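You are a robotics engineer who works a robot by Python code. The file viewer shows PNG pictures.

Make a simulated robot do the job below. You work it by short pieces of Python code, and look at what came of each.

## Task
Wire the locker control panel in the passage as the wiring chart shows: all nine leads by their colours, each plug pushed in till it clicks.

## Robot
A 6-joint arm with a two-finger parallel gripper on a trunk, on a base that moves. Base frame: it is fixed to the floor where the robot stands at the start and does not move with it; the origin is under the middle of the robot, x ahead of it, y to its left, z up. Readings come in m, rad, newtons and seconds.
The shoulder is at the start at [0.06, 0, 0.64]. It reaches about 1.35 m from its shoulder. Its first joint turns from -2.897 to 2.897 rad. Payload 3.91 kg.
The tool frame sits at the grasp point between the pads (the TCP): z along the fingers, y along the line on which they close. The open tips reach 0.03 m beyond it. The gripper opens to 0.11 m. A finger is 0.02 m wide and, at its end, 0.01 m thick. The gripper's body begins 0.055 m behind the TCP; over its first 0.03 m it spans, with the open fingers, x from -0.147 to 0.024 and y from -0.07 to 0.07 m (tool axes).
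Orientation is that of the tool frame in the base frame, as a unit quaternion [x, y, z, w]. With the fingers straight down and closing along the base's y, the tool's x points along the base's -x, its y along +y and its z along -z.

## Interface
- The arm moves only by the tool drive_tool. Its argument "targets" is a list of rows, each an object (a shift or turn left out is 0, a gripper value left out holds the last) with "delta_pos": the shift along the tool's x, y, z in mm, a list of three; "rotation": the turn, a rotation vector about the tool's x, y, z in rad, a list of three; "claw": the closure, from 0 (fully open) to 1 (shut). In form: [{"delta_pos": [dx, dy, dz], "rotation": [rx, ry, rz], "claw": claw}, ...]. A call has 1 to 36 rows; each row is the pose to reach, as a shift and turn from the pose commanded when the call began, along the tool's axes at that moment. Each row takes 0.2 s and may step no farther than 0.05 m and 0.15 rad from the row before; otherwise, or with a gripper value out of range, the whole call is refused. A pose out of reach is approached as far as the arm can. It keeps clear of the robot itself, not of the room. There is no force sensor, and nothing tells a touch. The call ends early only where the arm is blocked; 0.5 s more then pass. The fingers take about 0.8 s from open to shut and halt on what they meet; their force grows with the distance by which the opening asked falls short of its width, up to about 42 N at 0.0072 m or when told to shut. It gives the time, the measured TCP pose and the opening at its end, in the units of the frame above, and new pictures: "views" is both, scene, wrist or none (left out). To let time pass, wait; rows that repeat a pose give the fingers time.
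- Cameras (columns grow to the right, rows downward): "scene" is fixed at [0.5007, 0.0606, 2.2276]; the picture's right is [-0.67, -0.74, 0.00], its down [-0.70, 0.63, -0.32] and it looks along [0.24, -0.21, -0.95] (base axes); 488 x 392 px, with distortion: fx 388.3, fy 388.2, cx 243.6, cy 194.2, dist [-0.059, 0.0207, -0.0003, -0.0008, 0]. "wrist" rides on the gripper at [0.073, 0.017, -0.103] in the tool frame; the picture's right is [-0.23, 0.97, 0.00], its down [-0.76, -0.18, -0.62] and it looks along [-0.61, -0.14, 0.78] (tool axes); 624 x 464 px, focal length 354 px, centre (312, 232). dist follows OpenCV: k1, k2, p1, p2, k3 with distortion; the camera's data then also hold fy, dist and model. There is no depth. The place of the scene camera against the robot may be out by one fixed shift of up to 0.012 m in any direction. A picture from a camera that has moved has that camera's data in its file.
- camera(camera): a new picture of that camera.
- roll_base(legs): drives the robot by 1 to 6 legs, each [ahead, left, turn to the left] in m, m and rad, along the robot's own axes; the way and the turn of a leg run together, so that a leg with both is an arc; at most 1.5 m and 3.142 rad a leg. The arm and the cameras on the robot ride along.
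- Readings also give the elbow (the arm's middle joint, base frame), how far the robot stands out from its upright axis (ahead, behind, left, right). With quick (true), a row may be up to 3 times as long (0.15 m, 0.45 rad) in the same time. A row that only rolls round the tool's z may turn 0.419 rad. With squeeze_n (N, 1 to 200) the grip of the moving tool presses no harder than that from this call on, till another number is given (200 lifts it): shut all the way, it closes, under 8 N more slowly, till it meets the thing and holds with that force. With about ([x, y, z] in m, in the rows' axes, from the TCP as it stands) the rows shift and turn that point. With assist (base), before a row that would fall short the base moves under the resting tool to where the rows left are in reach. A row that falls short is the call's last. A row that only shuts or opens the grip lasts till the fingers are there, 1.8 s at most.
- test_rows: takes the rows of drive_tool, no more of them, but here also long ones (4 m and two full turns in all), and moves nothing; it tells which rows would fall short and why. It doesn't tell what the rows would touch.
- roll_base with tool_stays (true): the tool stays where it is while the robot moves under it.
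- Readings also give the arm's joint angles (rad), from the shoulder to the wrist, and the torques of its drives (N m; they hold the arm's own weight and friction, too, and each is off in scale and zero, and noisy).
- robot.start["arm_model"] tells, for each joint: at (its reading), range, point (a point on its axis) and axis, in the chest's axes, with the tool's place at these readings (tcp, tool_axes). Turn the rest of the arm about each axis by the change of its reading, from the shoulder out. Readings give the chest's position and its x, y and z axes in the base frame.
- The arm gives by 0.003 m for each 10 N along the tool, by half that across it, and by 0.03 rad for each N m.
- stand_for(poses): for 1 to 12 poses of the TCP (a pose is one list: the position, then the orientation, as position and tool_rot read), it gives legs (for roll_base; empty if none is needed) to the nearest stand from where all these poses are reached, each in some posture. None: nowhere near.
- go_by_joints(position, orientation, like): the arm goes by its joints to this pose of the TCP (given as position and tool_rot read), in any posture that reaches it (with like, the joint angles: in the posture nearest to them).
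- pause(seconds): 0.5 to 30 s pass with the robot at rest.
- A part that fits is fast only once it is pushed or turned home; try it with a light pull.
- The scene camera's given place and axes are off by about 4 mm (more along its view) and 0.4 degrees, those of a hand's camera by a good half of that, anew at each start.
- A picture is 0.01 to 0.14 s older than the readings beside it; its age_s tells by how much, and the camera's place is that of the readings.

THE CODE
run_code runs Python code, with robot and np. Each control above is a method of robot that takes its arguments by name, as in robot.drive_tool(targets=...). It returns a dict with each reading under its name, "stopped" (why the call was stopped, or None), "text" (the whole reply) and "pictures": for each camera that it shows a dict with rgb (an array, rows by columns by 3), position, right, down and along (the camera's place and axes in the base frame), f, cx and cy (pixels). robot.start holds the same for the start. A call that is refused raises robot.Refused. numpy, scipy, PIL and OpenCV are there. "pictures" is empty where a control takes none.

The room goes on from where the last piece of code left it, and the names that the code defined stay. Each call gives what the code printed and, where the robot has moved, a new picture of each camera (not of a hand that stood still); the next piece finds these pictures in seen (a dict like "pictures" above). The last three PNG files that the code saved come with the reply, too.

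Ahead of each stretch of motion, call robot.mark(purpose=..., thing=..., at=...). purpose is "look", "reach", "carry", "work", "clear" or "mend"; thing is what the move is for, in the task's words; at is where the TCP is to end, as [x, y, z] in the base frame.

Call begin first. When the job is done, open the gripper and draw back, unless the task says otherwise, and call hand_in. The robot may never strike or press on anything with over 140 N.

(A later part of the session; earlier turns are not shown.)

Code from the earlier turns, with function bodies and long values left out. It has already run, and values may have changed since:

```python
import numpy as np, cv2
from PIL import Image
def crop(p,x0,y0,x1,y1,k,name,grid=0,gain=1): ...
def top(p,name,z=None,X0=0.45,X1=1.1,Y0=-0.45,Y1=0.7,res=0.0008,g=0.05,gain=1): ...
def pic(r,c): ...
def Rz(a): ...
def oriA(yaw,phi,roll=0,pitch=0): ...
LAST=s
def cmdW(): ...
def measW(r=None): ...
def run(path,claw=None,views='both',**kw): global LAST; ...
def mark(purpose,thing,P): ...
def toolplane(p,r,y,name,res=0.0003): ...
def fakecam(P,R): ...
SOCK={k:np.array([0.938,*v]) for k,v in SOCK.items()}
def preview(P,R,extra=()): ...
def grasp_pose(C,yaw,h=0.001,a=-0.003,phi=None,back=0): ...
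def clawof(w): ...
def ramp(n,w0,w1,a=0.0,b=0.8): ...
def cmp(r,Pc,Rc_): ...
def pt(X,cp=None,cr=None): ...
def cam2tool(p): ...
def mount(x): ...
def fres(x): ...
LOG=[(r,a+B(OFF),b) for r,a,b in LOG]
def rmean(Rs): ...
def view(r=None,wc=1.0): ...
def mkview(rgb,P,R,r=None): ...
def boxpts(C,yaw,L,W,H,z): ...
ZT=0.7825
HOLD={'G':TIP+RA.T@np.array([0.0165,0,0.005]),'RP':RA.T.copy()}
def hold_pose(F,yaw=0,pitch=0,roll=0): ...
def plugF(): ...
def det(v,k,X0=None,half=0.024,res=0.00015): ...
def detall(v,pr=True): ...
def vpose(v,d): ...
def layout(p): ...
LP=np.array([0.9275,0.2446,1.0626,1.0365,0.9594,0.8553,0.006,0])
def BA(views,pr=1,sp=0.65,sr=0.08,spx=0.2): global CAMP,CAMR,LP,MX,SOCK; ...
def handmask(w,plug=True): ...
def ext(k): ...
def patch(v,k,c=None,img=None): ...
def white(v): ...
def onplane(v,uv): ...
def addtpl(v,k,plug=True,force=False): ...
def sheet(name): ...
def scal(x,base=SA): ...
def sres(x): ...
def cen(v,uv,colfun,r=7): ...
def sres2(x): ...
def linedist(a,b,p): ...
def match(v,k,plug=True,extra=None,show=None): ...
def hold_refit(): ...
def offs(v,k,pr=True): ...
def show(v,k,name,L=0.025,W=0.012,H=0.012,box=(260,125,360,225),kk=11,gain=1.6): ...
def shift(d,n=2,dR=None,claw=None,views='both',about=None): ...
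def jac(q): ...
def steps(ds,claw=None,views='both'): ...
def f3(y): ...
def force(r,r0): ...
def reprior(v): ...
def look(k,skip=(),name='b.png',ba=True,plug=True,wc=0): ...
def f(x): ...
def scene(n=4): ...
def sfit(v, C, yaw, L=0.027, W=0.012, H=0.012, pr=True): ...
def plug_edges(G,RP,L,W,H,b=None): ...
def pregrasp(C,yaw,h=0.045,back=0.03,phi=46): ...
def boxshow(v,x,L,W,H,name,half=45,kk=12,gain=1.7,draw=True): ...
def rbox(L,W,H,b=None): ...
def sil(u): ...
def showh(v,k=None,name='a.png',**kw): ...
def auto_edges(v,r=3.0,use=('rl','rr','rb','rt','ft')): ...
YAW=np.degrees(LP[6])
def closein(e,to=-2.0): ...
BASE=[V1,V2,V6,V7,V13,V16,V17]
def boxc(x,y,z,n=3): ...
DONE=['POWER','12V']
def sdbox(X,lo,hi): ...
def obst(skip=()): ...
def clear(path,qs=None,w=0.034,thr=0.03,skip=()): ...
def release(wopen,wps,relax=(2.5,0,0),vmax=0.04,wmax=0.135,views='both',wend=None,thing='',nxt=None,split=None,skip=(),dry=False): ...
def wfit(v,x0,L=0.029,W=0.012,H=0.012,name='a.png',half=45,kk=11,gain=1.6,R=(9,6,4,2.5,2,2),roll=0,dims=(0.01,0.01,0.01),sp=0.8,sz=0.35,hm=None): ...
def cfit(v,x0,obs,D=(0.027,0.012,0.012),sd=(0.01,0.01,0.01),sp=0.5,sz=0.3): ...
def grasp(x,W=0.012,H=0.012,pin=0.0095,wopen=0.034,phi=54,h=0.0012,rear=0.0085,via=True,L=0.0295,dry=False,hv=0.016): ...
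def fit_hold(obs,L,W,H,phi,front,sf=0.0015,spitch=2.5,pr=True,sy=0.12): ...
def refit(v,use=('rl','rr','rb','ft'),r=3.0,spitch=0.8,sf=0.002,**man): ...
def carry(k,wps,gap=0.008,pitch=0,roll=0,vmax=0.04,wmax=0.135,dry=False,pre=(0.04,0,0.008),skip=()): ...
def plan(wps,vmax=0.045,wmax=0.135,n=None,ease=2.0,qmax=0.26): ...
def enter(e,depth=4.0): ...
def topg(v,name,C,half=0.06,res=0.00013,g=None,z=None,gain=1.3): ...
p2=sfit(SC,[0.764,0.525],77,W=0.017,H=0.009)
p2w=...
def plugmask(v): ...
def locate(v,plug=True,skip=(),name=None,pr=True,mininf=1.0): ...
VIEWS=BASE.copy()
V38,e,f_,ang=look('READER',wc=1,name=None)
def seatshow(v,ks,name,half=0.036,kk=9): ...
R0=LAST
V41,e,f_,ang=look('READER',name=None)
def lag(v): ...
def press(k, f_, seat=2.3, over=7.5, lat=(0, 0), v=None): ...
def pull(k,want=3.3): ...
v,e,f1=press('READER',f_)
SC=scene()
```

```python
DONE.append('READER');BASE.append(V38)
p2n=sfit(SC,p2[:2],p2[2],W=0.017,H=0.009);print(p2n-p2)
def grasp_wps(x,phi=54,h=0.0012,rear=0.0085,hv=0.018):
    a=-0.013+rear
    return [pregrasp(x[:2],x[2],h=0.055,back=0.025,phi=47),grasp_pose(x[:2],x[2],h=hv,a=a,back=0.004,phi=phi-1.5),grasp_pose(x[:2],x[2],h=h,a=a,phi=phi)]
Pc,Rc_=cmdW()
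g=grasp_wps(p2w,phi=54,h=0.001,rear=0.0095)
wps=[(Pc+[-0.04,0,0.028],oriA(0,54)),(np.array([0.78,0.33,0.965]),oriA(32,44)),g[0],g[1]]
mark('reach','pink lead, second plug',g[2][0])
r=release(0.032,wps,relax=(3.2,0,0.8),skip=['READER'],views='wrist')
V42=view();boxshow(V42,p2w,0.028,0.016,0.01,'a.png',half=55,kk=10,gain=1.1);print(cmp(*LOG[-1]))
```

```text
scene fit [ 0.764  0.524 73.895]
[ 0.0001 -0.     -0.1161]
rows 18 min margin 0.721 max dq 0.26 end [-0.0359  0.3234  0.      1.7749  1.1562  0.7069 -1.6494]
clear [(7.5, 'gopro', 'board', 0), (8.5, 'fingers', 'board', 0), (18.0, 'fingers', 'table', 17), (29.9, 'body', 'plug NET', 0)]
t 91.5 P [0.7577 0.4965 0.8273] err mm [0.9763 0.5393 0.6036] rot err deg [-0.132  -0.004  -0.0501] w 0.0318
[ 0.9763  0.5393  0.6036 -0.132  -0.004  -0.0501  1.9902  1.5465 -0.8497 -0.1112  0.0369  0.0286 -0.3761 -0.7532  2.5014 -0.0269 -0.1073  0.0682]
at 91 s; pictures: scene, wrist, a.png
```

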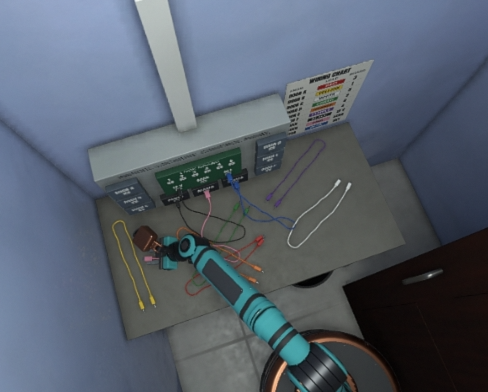

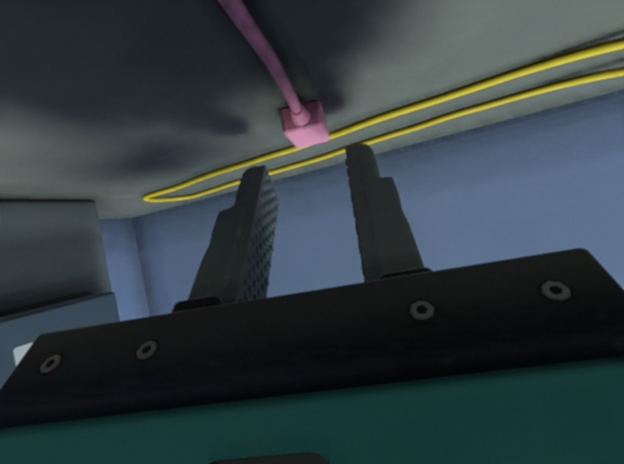

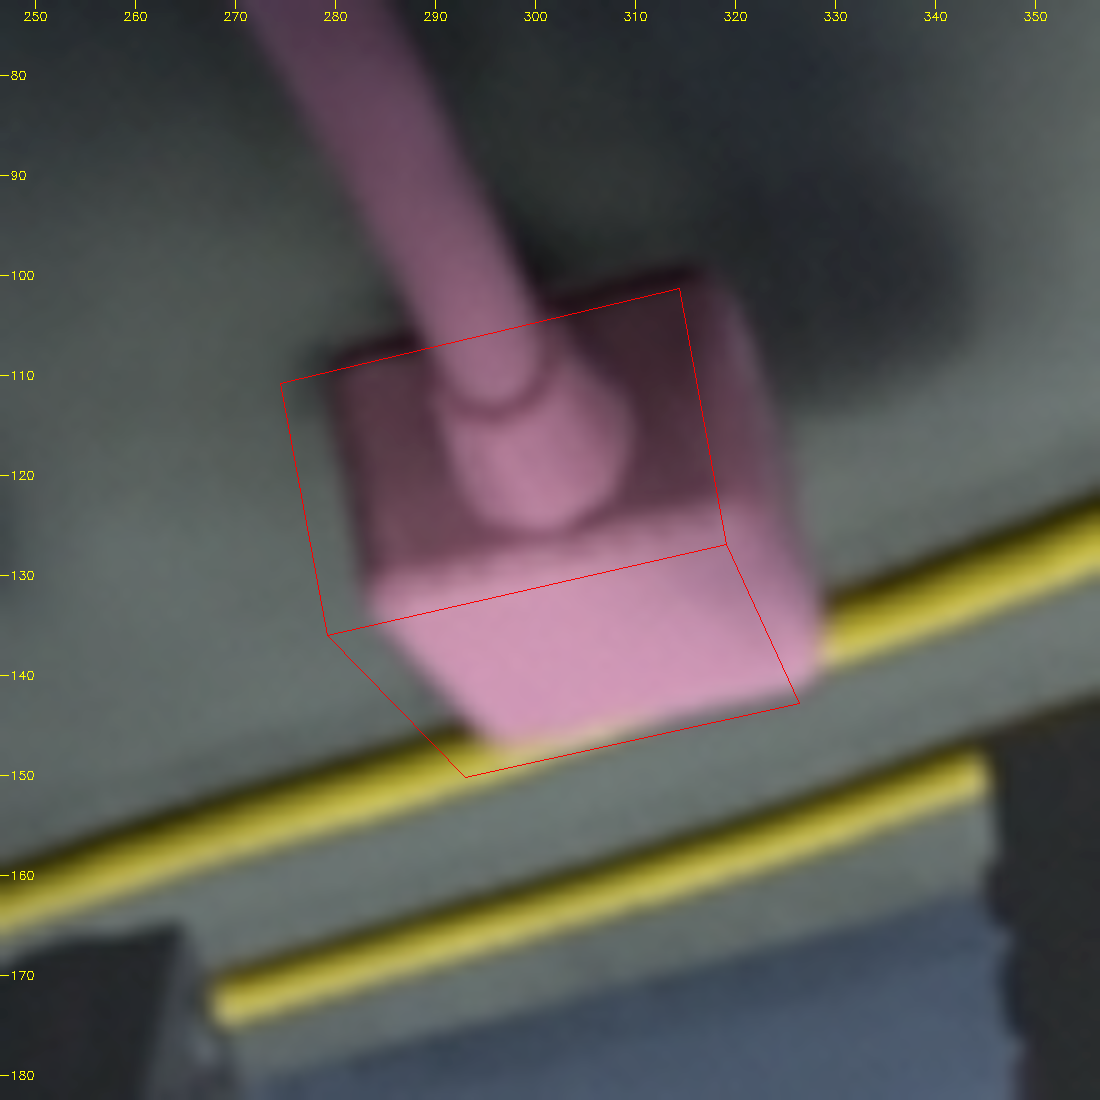

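```python
x=p2w.copy();x[:2]+=Rz(x[2])[:2,1]*0.0008
V43=grasp(x,W=0.0165,H=0.0107,pin=0.008,wopen=0.03,phi=54,h=0.0004,rear=0.0095,via=False,L=0.0315)
HOLD['front']=0.021
o=refit(V43,use=('ft',));showh(V43,gain=1.2)
```

```text
rows 2 min margin 0.769 max dq 0.05 end [-0.0367  0.3394  0.      1.7967  1.2383  0.6956 -1.7343]
clear [(0.4, 'fingers', 'table', 1), (15.4, 'cam', 'table', 1)]
t 92.8 P [0.7583 0.4979 0.8081] err mm [ 1.4472 -1.517  -0.5237] rot err deg [ 0.0553 -0.0658  0.0421] w 0.0158
[1.4, -42.2, 0.13, -17.85, 0.59, -0.14, 0.07]
hold front,y,up,pitch [21.   -0.    4.49  0.  ] [2.   0.12 0.24 0.8 ] res [-0.  0.]
at 93 s; pictures: scene, wrist, a.png
```

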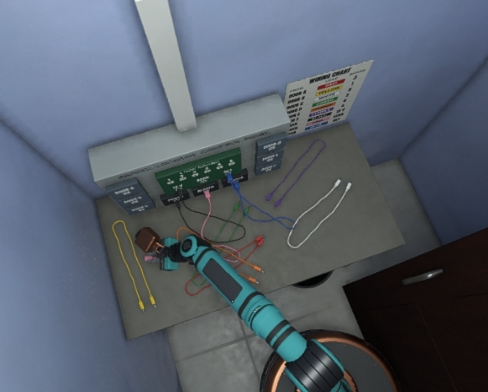

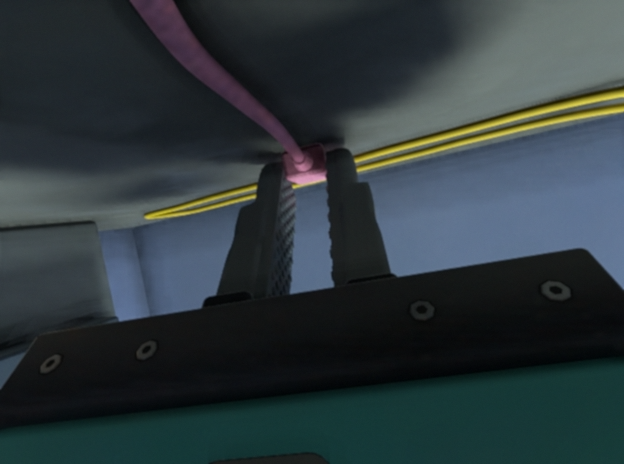

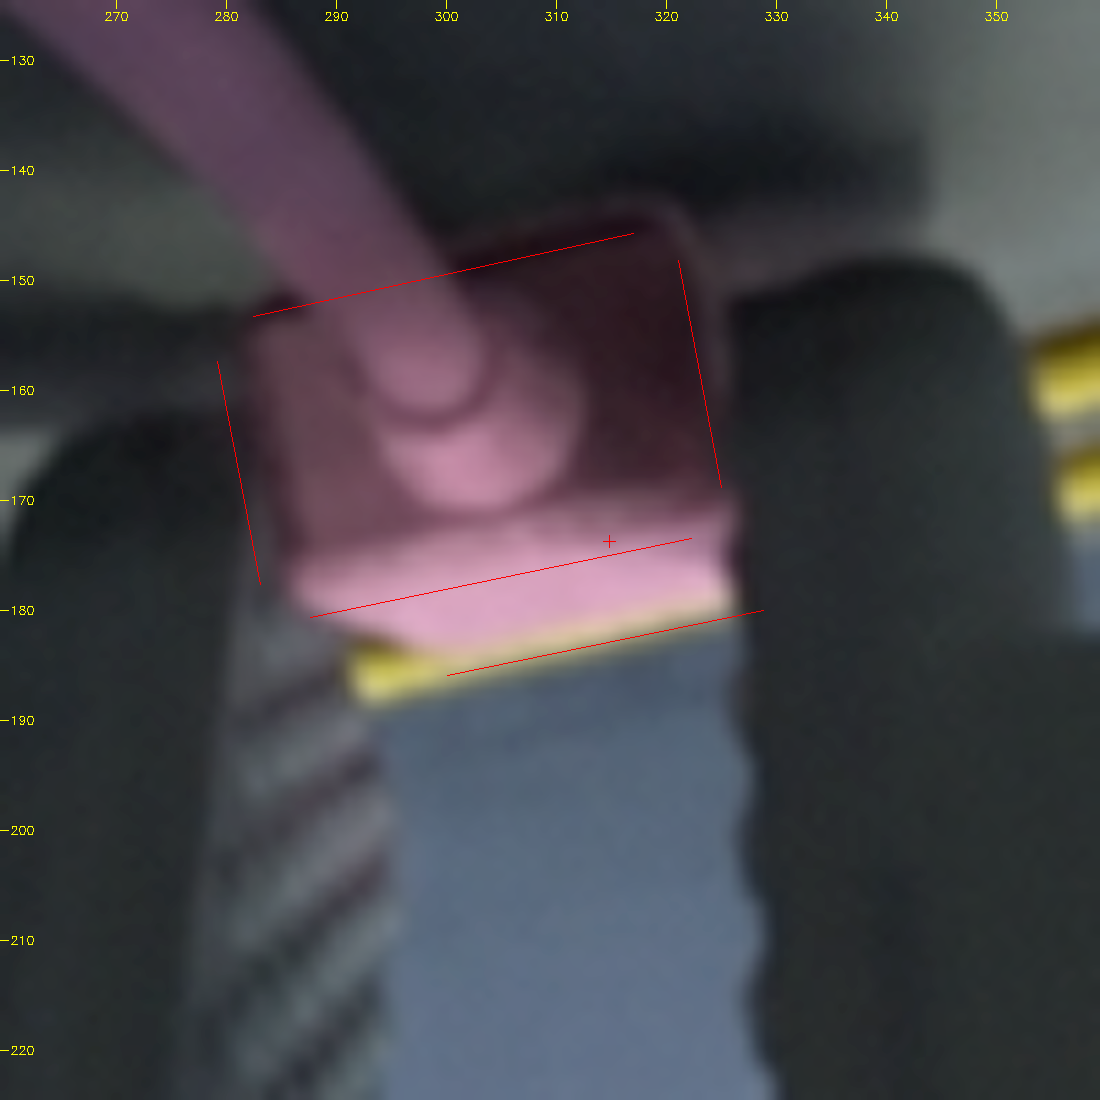

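```python
HOLD['front']=0.022
refit(V43,use=(),spitch=0.6,ft=[(303,183.3),(320,179.8)],rb=[(304,147),(316,143.7)],rl=[(281.8,157)],rr=[(322,149)])
F0=plugF();AIM=np.array([0.2,0.4])
wps=[hold_pose(F0+[-0.004,-0.012,0.055],73,2),hold_pose([0.77,0.39,0.955],45,9),hold_pose([0.81,0.27,0.985],5,4)]
mark('carry','pink lead, second plug to SCAN',hold_pose(SOCK['SCAN'],YAW)[0])
r=carry('SCAN',wps,gap=0.004)
VIEWS=BASE.copy()
V44,e,f_,ang=look('SCAN',wc=1,name=None);showh(V44,'SCAN',gain=1.2)
SC=scene();top(SC,'c.png',X0=0.5,X1=0.98,Y0=-0.1,Y1=0.67,res=0.0006,gain=1.4)
```

```text
hold front,y,up,pitch [24.39  0.05  3.23 -0.18] [1.15 0.11 0.18 0.4 ] res [ 0.1  0.1  0.3 -0.6 -1.1  0.1]
rows 17 min margin 0.767 max dq 0.26 end [ 0.087   0.1766  0.      1.6834 -0.6278  0.4436  0.7718]
clear [(7.3, 'fingers', 'table', 0), (12.2, 'fingers', 'board', 17), (17.9, 'gopro', 'board', 17)]
t 96.6 P [0.8723 0.246  0.9827] err mm [-0.3128  1.4126  0.2459] rot err deg [-0.1235 -0.2255 -0.1838] w 0.0158
12V tpl [-1.2  0.6] inf 22 bad 0.05; SCAN tpl [-0.6  0.6] inf 8 bad 0.03; NET tpl [-0.2  0.6] inf 24 bad 0.01; READER tpl [-0.6  1.2] inf 16 bad 0.43 REJ; ROUTER tpl [-0.   1.1] inf 30 bad 0.01
layout [ 927.4  244.6 1062.7 1036.7  959.6  855.6    6.5   -0.3] sd [0.8 0.3 0.3 0.3 0.3 0.3 1.4 0.6]
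mount [ 0.89  1.61  1.41  0.05 -0.08  0.15  0.87] [0.41 0.27 0.69 0.07 0.07 0.06 0.23] chi2 50 105
[-0.77  0.66 -0.28  0.01  0.02  0.03] {'12V': (0.1, 0.1), 'SCAN': (-0.1, -0.1), 'NET': (0.1, -0.1), 'ROUTER': (-0.0, 0.0)}
tau [1.44, -35.32, 0.5, -20.8, -0.38, -1.35, 0.03]
SCAN tip mm [-4.61  1.82 -0.4 ] front mm [-12.61   1.84  -0.43] yaw,pitch,roll [-0.11 -0.18 -0.09] pose-cmd [-0.54  1.61 -0.77]
at 97 s; pictures: scene, wrist, a.png, c.png
```

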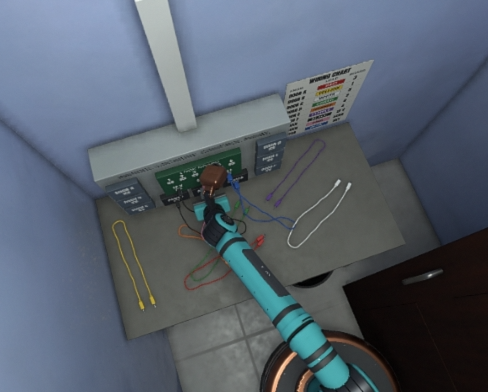

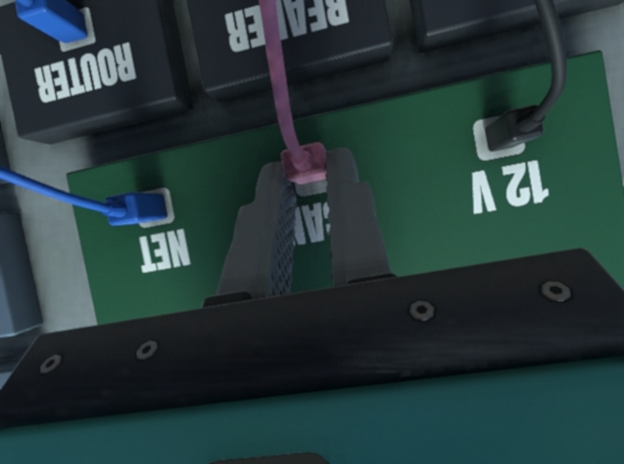

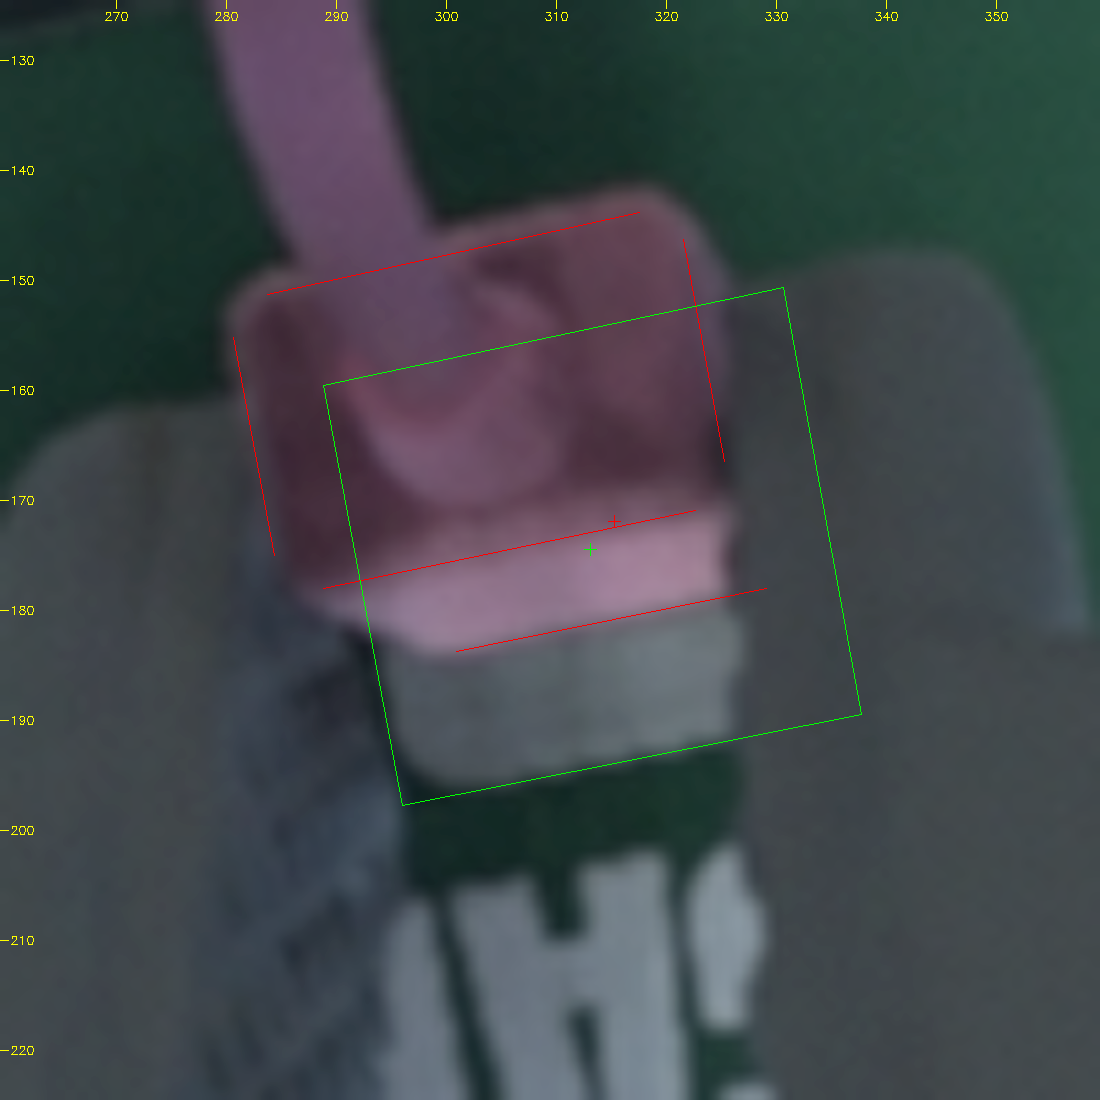

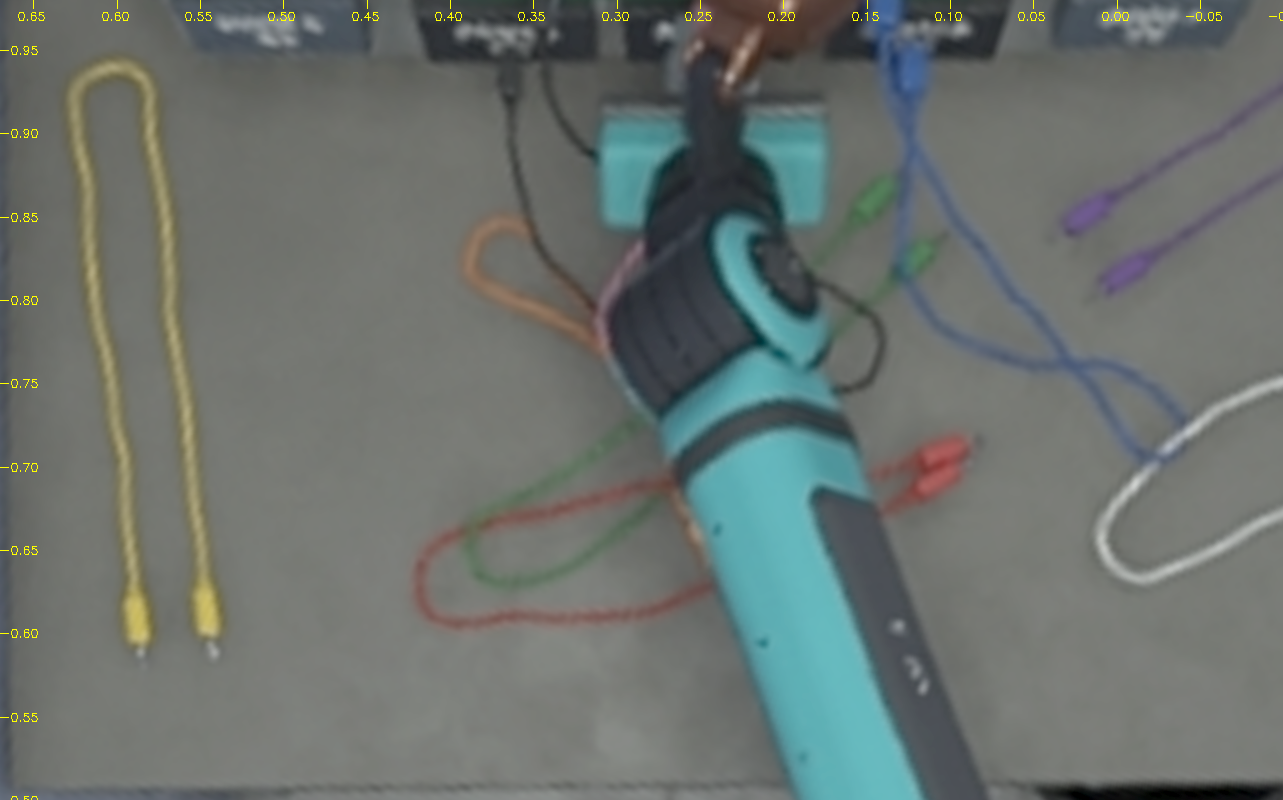

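```python
def enter(e,depth=4.0,k=0.4):
    l=lag(VIEWS[-1])
    d=np.r_[depth-e[0]*1e3,AIM-e[1:]*1e3+k*l[1:]];print('cmd',np.round(d,2))
    n=max(3,int(np.ceil(d[0]/2.4)));m=max(1,int((-e[0]*1e3-1.5)/d[0]*n))
    return steps([d*[(i+1)/n,min(1,(i+1)/m),min(1,(i+1)/m)] for i in range(n)])
R0=LAST
mark('work','pink lead, plug into SCAN',hold_pose(SOCK['SCAN'],YAW)[0])
enter(e,7)
V45,e,f_,ang=look('SCAN',name=None);print(force(LAST,R0));showh(V45,'SCAN',gain=1.2)
```

```text
cmd [11.61 -0.98  0.5 ]
t 98.3 P [0.8827 0.2439 0.9831] err mm [-1.5193  0.2008  0.1502] rot err deg [-0.1192  0.2463 -0.1544] w 0.0158
12V tpl [-0.1 -0. ] inf 22 bad 0.03; SCAN tpl [0.1 0.1] inf 5 bad 0.12; NET tpl [0.4 0. ] inf 24 bad 0.02; READER tpl [0.2 0.1] inf 12 bad 0.38 REJ; ROUTER tpl [0.4 0.2] inf 31 bad 0.01
layout [ 927.5  244.7 1062.7 1036.7  959.6  855.6    6.5   -0.3] sd [0.8 0.3 0.3 0.3 0.3 0.3 1.4 0.6]
mount [ 0.91  1.6   1.42  0.05 -0.09  0.15  0.87] [0.4  0.27 0.69 0.07 0.06 0.06 0.23] chi2 52 113
[-0.43 -0.1   0.03  0.   -0.02  0.  ] {'12V': (0.0, 0.1), 'SCAN': (-0.0, -0.2), 'NET': (-0.1, 0.1), 'ROUTER': (0.0, 0.1)}
tau [3.69, -33.5, -0.21, -22.94, -0.76, -2.05, 0.15]
SCAN tip mm [ 5.31 -0.01  0.42] front mm [-2.69 -0.    0.45] yaw,pitch,roll [-0.1   0.26 -0.12] pose-cmd [-2.01  0.76 -0.04]
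[-7.3497  0.7828 -0.4936]
at 98 s; pictures: scene, wrist, a.png
```

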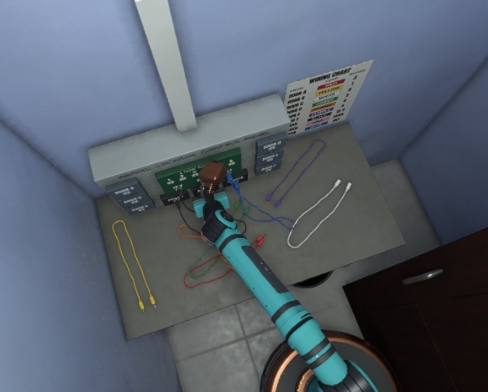

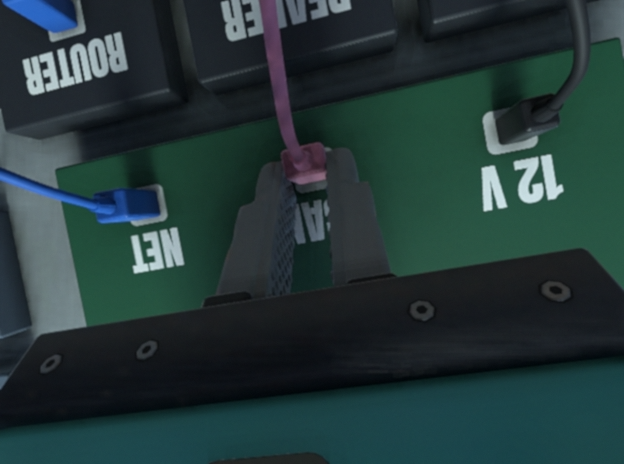

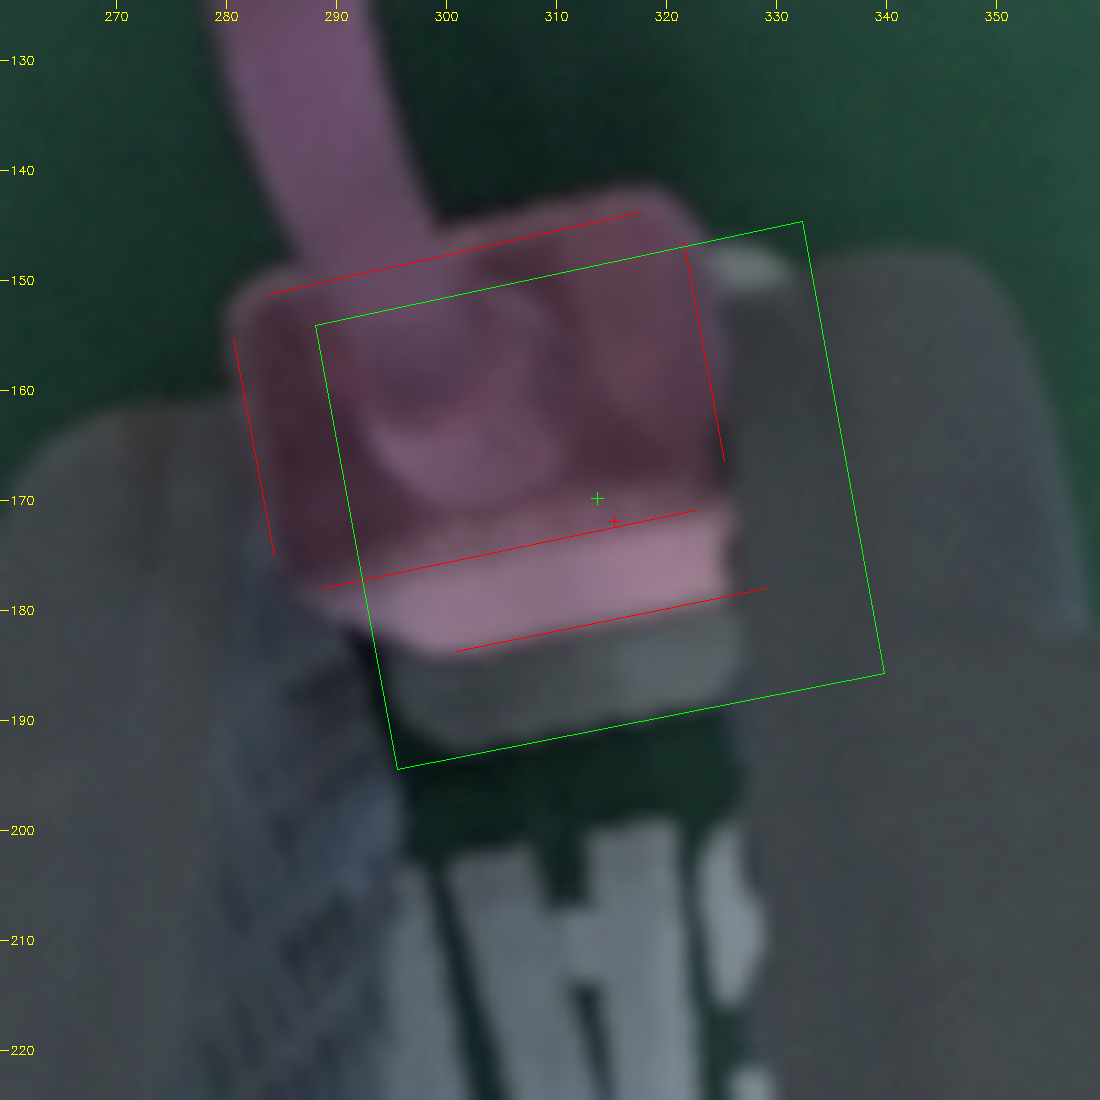

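```python
v,e,f1=press('SCAN',f_)
if f1[0]>0.0005: v,e,f2=pull('SCAN')
SC=scene();top(SC,'c.png',X0=0.5,X1=1.06,Y0=-0.42,Y1=0.67,res=0.00075,gain=1.4)
```

```text
press 11.3
t 99.6 P [0.8884 0.2447 0.9831] err mm [-7.0323  0.8985  0.1502] rot err deg [-0.2572  0.8982 -0.1448] w 0.0157
12V tpl [0.3 0.2] inf 23 bad 0.03; SCAN tpl [0.2 0.5] inf 5 bad 0.09; NET tpl [-0.1  0.3] inf 27 bad 0.01; READER tpl [-0.1 -0.2] inf 10 bad 0.39 REJ; ROUTER tpl [-0.4  0. ] inf 34 bad 0.01
layout [ 927.5  244.7 1062.7 1036.7  959.7  855.7    6.5   -0.3] sd [0.8 0.3 0.3 0.3 0.3 0.3 1.4 0.6]
mount [ 0.94  1.59  1.43  0.04 -0.11  0.15  0.87] [0.4  0.27 0.69 0.07 0.06 0.06 0.23] chi2 56 121
[ 0.36 -0.19 -0.37  0.04 -0.04  0.02] {'12V': (0.0, 0.1), 'SCAN': (-0.1, -0.3), 'NET': (-0.0, 0.1), 'ROUTER': (0.1, 0.0)}
tau [5.62, -33.01, 0.3, -27.91, -1.68, -4.67, 0.13]
SCAN tip mm [11.73 -0.14  0.16] front mm [ 3.73 -0.11  0.27] yaw,pitch,roll [-0.17  0.8  -0.17] pose-cmd [-6.69  0.71  0.21]
F [-21.4  -0.3  -4.1]
pull -10.5
t 100.6 P [0.887  0.2436 0.9823] err mm [ 2.0543 -0.0796 -0.6498] rot err deg [-0.0893 -0.6377 -0.0936] w 0.0157
12V tpl [-0.5  0.1] inf 23 bad 0.04; SCAN tpl [-0.6  0.2] inf 5 bad 0.11; NET tpl [-0.8 -0. ] inf 26 bad 0.00; READER tpl [-0.6 -0.2] inf 9 bad 0.37 REJ; ROUTER tpl [-0.5 -0.1] inf 30 bad 0.00
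layout [ 927.4  244.6 1062.7 1036.7  959.7  855.7    6.4   -0.3] sd [0.8 0.2 0.3 0.3 0.3 0.3 1.4 0.6]
mount [ 0.9   1.61  1.43  0.05 -0.09  0.15  0.87] [0.4  0.27 0.69 0.07 0.06 0.06 0.23] chi2 61 129
[ 0.18  0.55 -0.08 -0.05  0.04 -0.  ] {'12V': (0.0, 0.1), 'SCAN': (-0.0, -0.3), 'NET': (0.1, 0.1), 'ROUTER': (-0.1, 0.0)}
tau [-0.49, -37.9, 0.53, -17.79, 0.17, -0.47, -0.03]
SCAN tip mm [11.71 -0.08  0.35] front mm [ 3.71 -0.06  0.28] yaw,pitch,roll [-0.12 -0.54 -0.15] pose-cmd [ 3.24  0.73 -0.77]
F [ 9.7 -0.3  0.8]
at 101 s; pictures: scene, wrist, c.png
```

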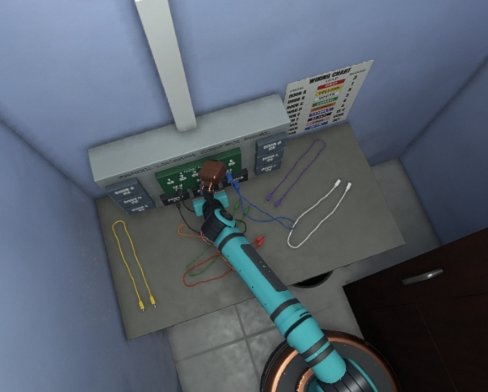

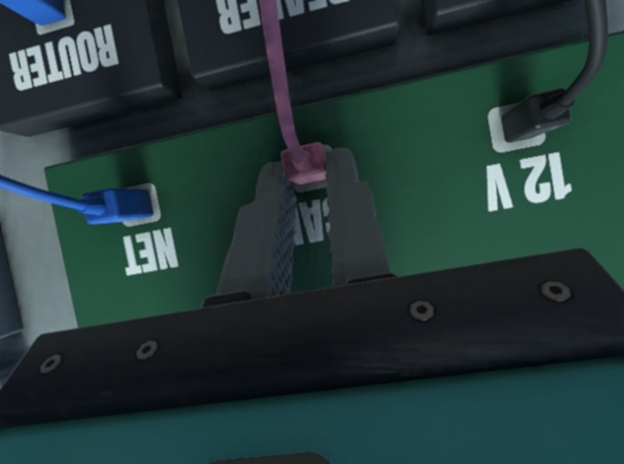

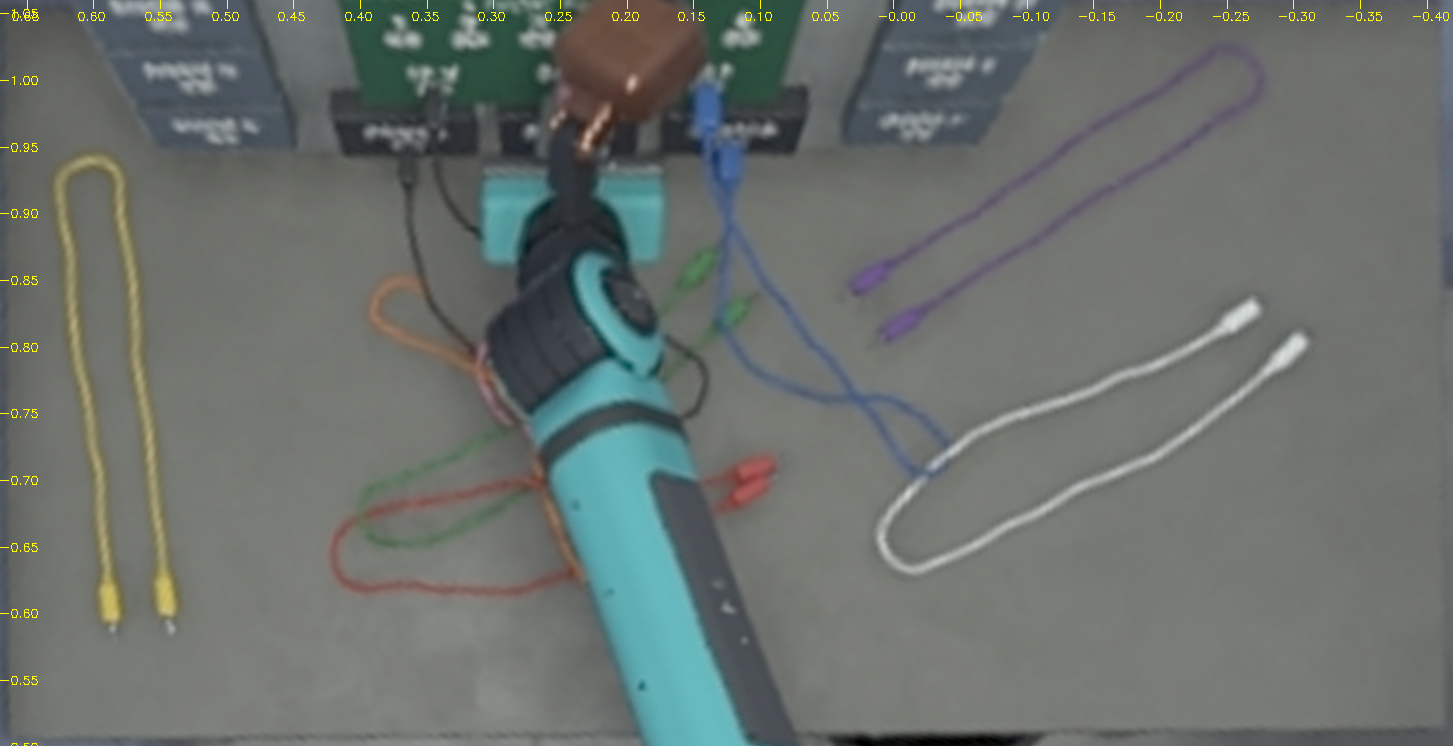

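```python
DONE.append('SCAN');BASE.append(V44)
Pc,Rc_=cmdW()
P=np.array([0.635,0.2,0.955]);R=oriA(8,5)
ex=[('g1',[0.86,0.145,0.79]),('g2',[0.826,0.12,0.79]),('r',[0.7,0.1,0.79]),('o',[0.6,0.16,0.79]),('t',[0.72,0.26,0.79]),('ru',[0.64,0.42,0.79]),('ou',[0.83,0.38,0.79])]
Image.fromarray(preview(P,R,ex)).save('a.png')
wps=[(Pc+[-0.04,0,0.026],oriA(0,53)),(np.array([0.73,0.225,1.01]),oriA(4,30)),(P,R)]
pa=release(0.034,wps,relax=(3.2,0,0),skip=['SCAN'],dry=True)
```

```text
rows 12 min margin 0.741 max dq 0.17 end [ 0.1126 -0.0046  0.      1.7938 -0.0145  1.2664  0.1626]
clear [(8.5, 'fingers', 'board', 0), (15.0, 'gopro', 'board', 0)]
at 101 s; pictures: a.png
```

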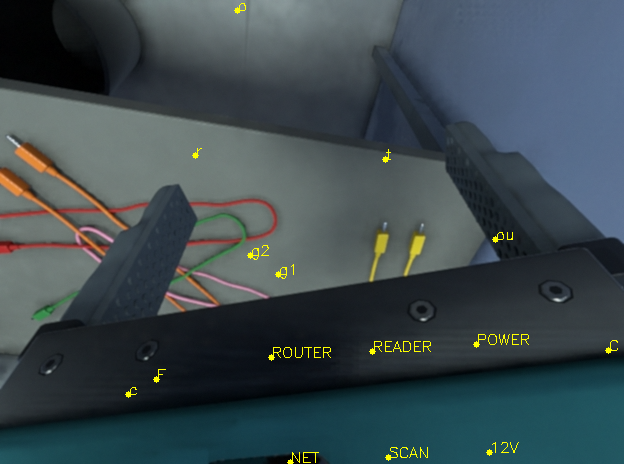

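```python
P=np.array([0.645,0.215,0.96]);R=oriA(8,5)
wps=[(Pc+[-0.04,0,0.026],oriA(0,53)),(np.array([0.735,0.23,1.01]),oriA(4,30)),(P,R)]
mark('clear','pink lead, plug in SCAN',P)
r=release(0.034,wps,relax=(3.2,0,0),skip=['SCAN'],wend=0.11)
V46=view()
def avgw(v,n=4):
    v=dict(v);v['rgb']=np.mean([v['rgb'].astype(float)]+[pic(robot.camera(camera='wrist'),'wrist')['rgb'].astype(float) for i in range(n)],0).astype(np.uint8);return v
V46=avgw(V46)
top(V46,'a.png',z=ZT+0.006,X0=0.55,X1=0.92,Y0=0.02,Y1=0.46,res=0.0003,g=0.02,gain=1.3)
crop(V46,230,80,470,280,6,'b.png',20,gain=1.3)
SC=scene();top(SC,'c.png',X0=0.5,X1=1.06,Y0=-0.42,Y1=0.67,res=0.00075,gain=1.4)
```

```text
rows 12 min margin 0.729 max dq 0.17 end [ 0.0936  0.0178  0.      1.7602 -0.0161  1.2779  0.1817]
clear [(8.5, 'fingers', 'board', 0), (15.0, 'gopro', 'board', 0)]
t 103.6 P [0.645  0.215  0.9578] err mm [ 0.0099  0.022  -2.2   ] rot err deg [ 0.0029 -0.0915  0.2466] w 0.1099
at 104 s; pictures: scene, wrist, a.png, b.png, c.png
```

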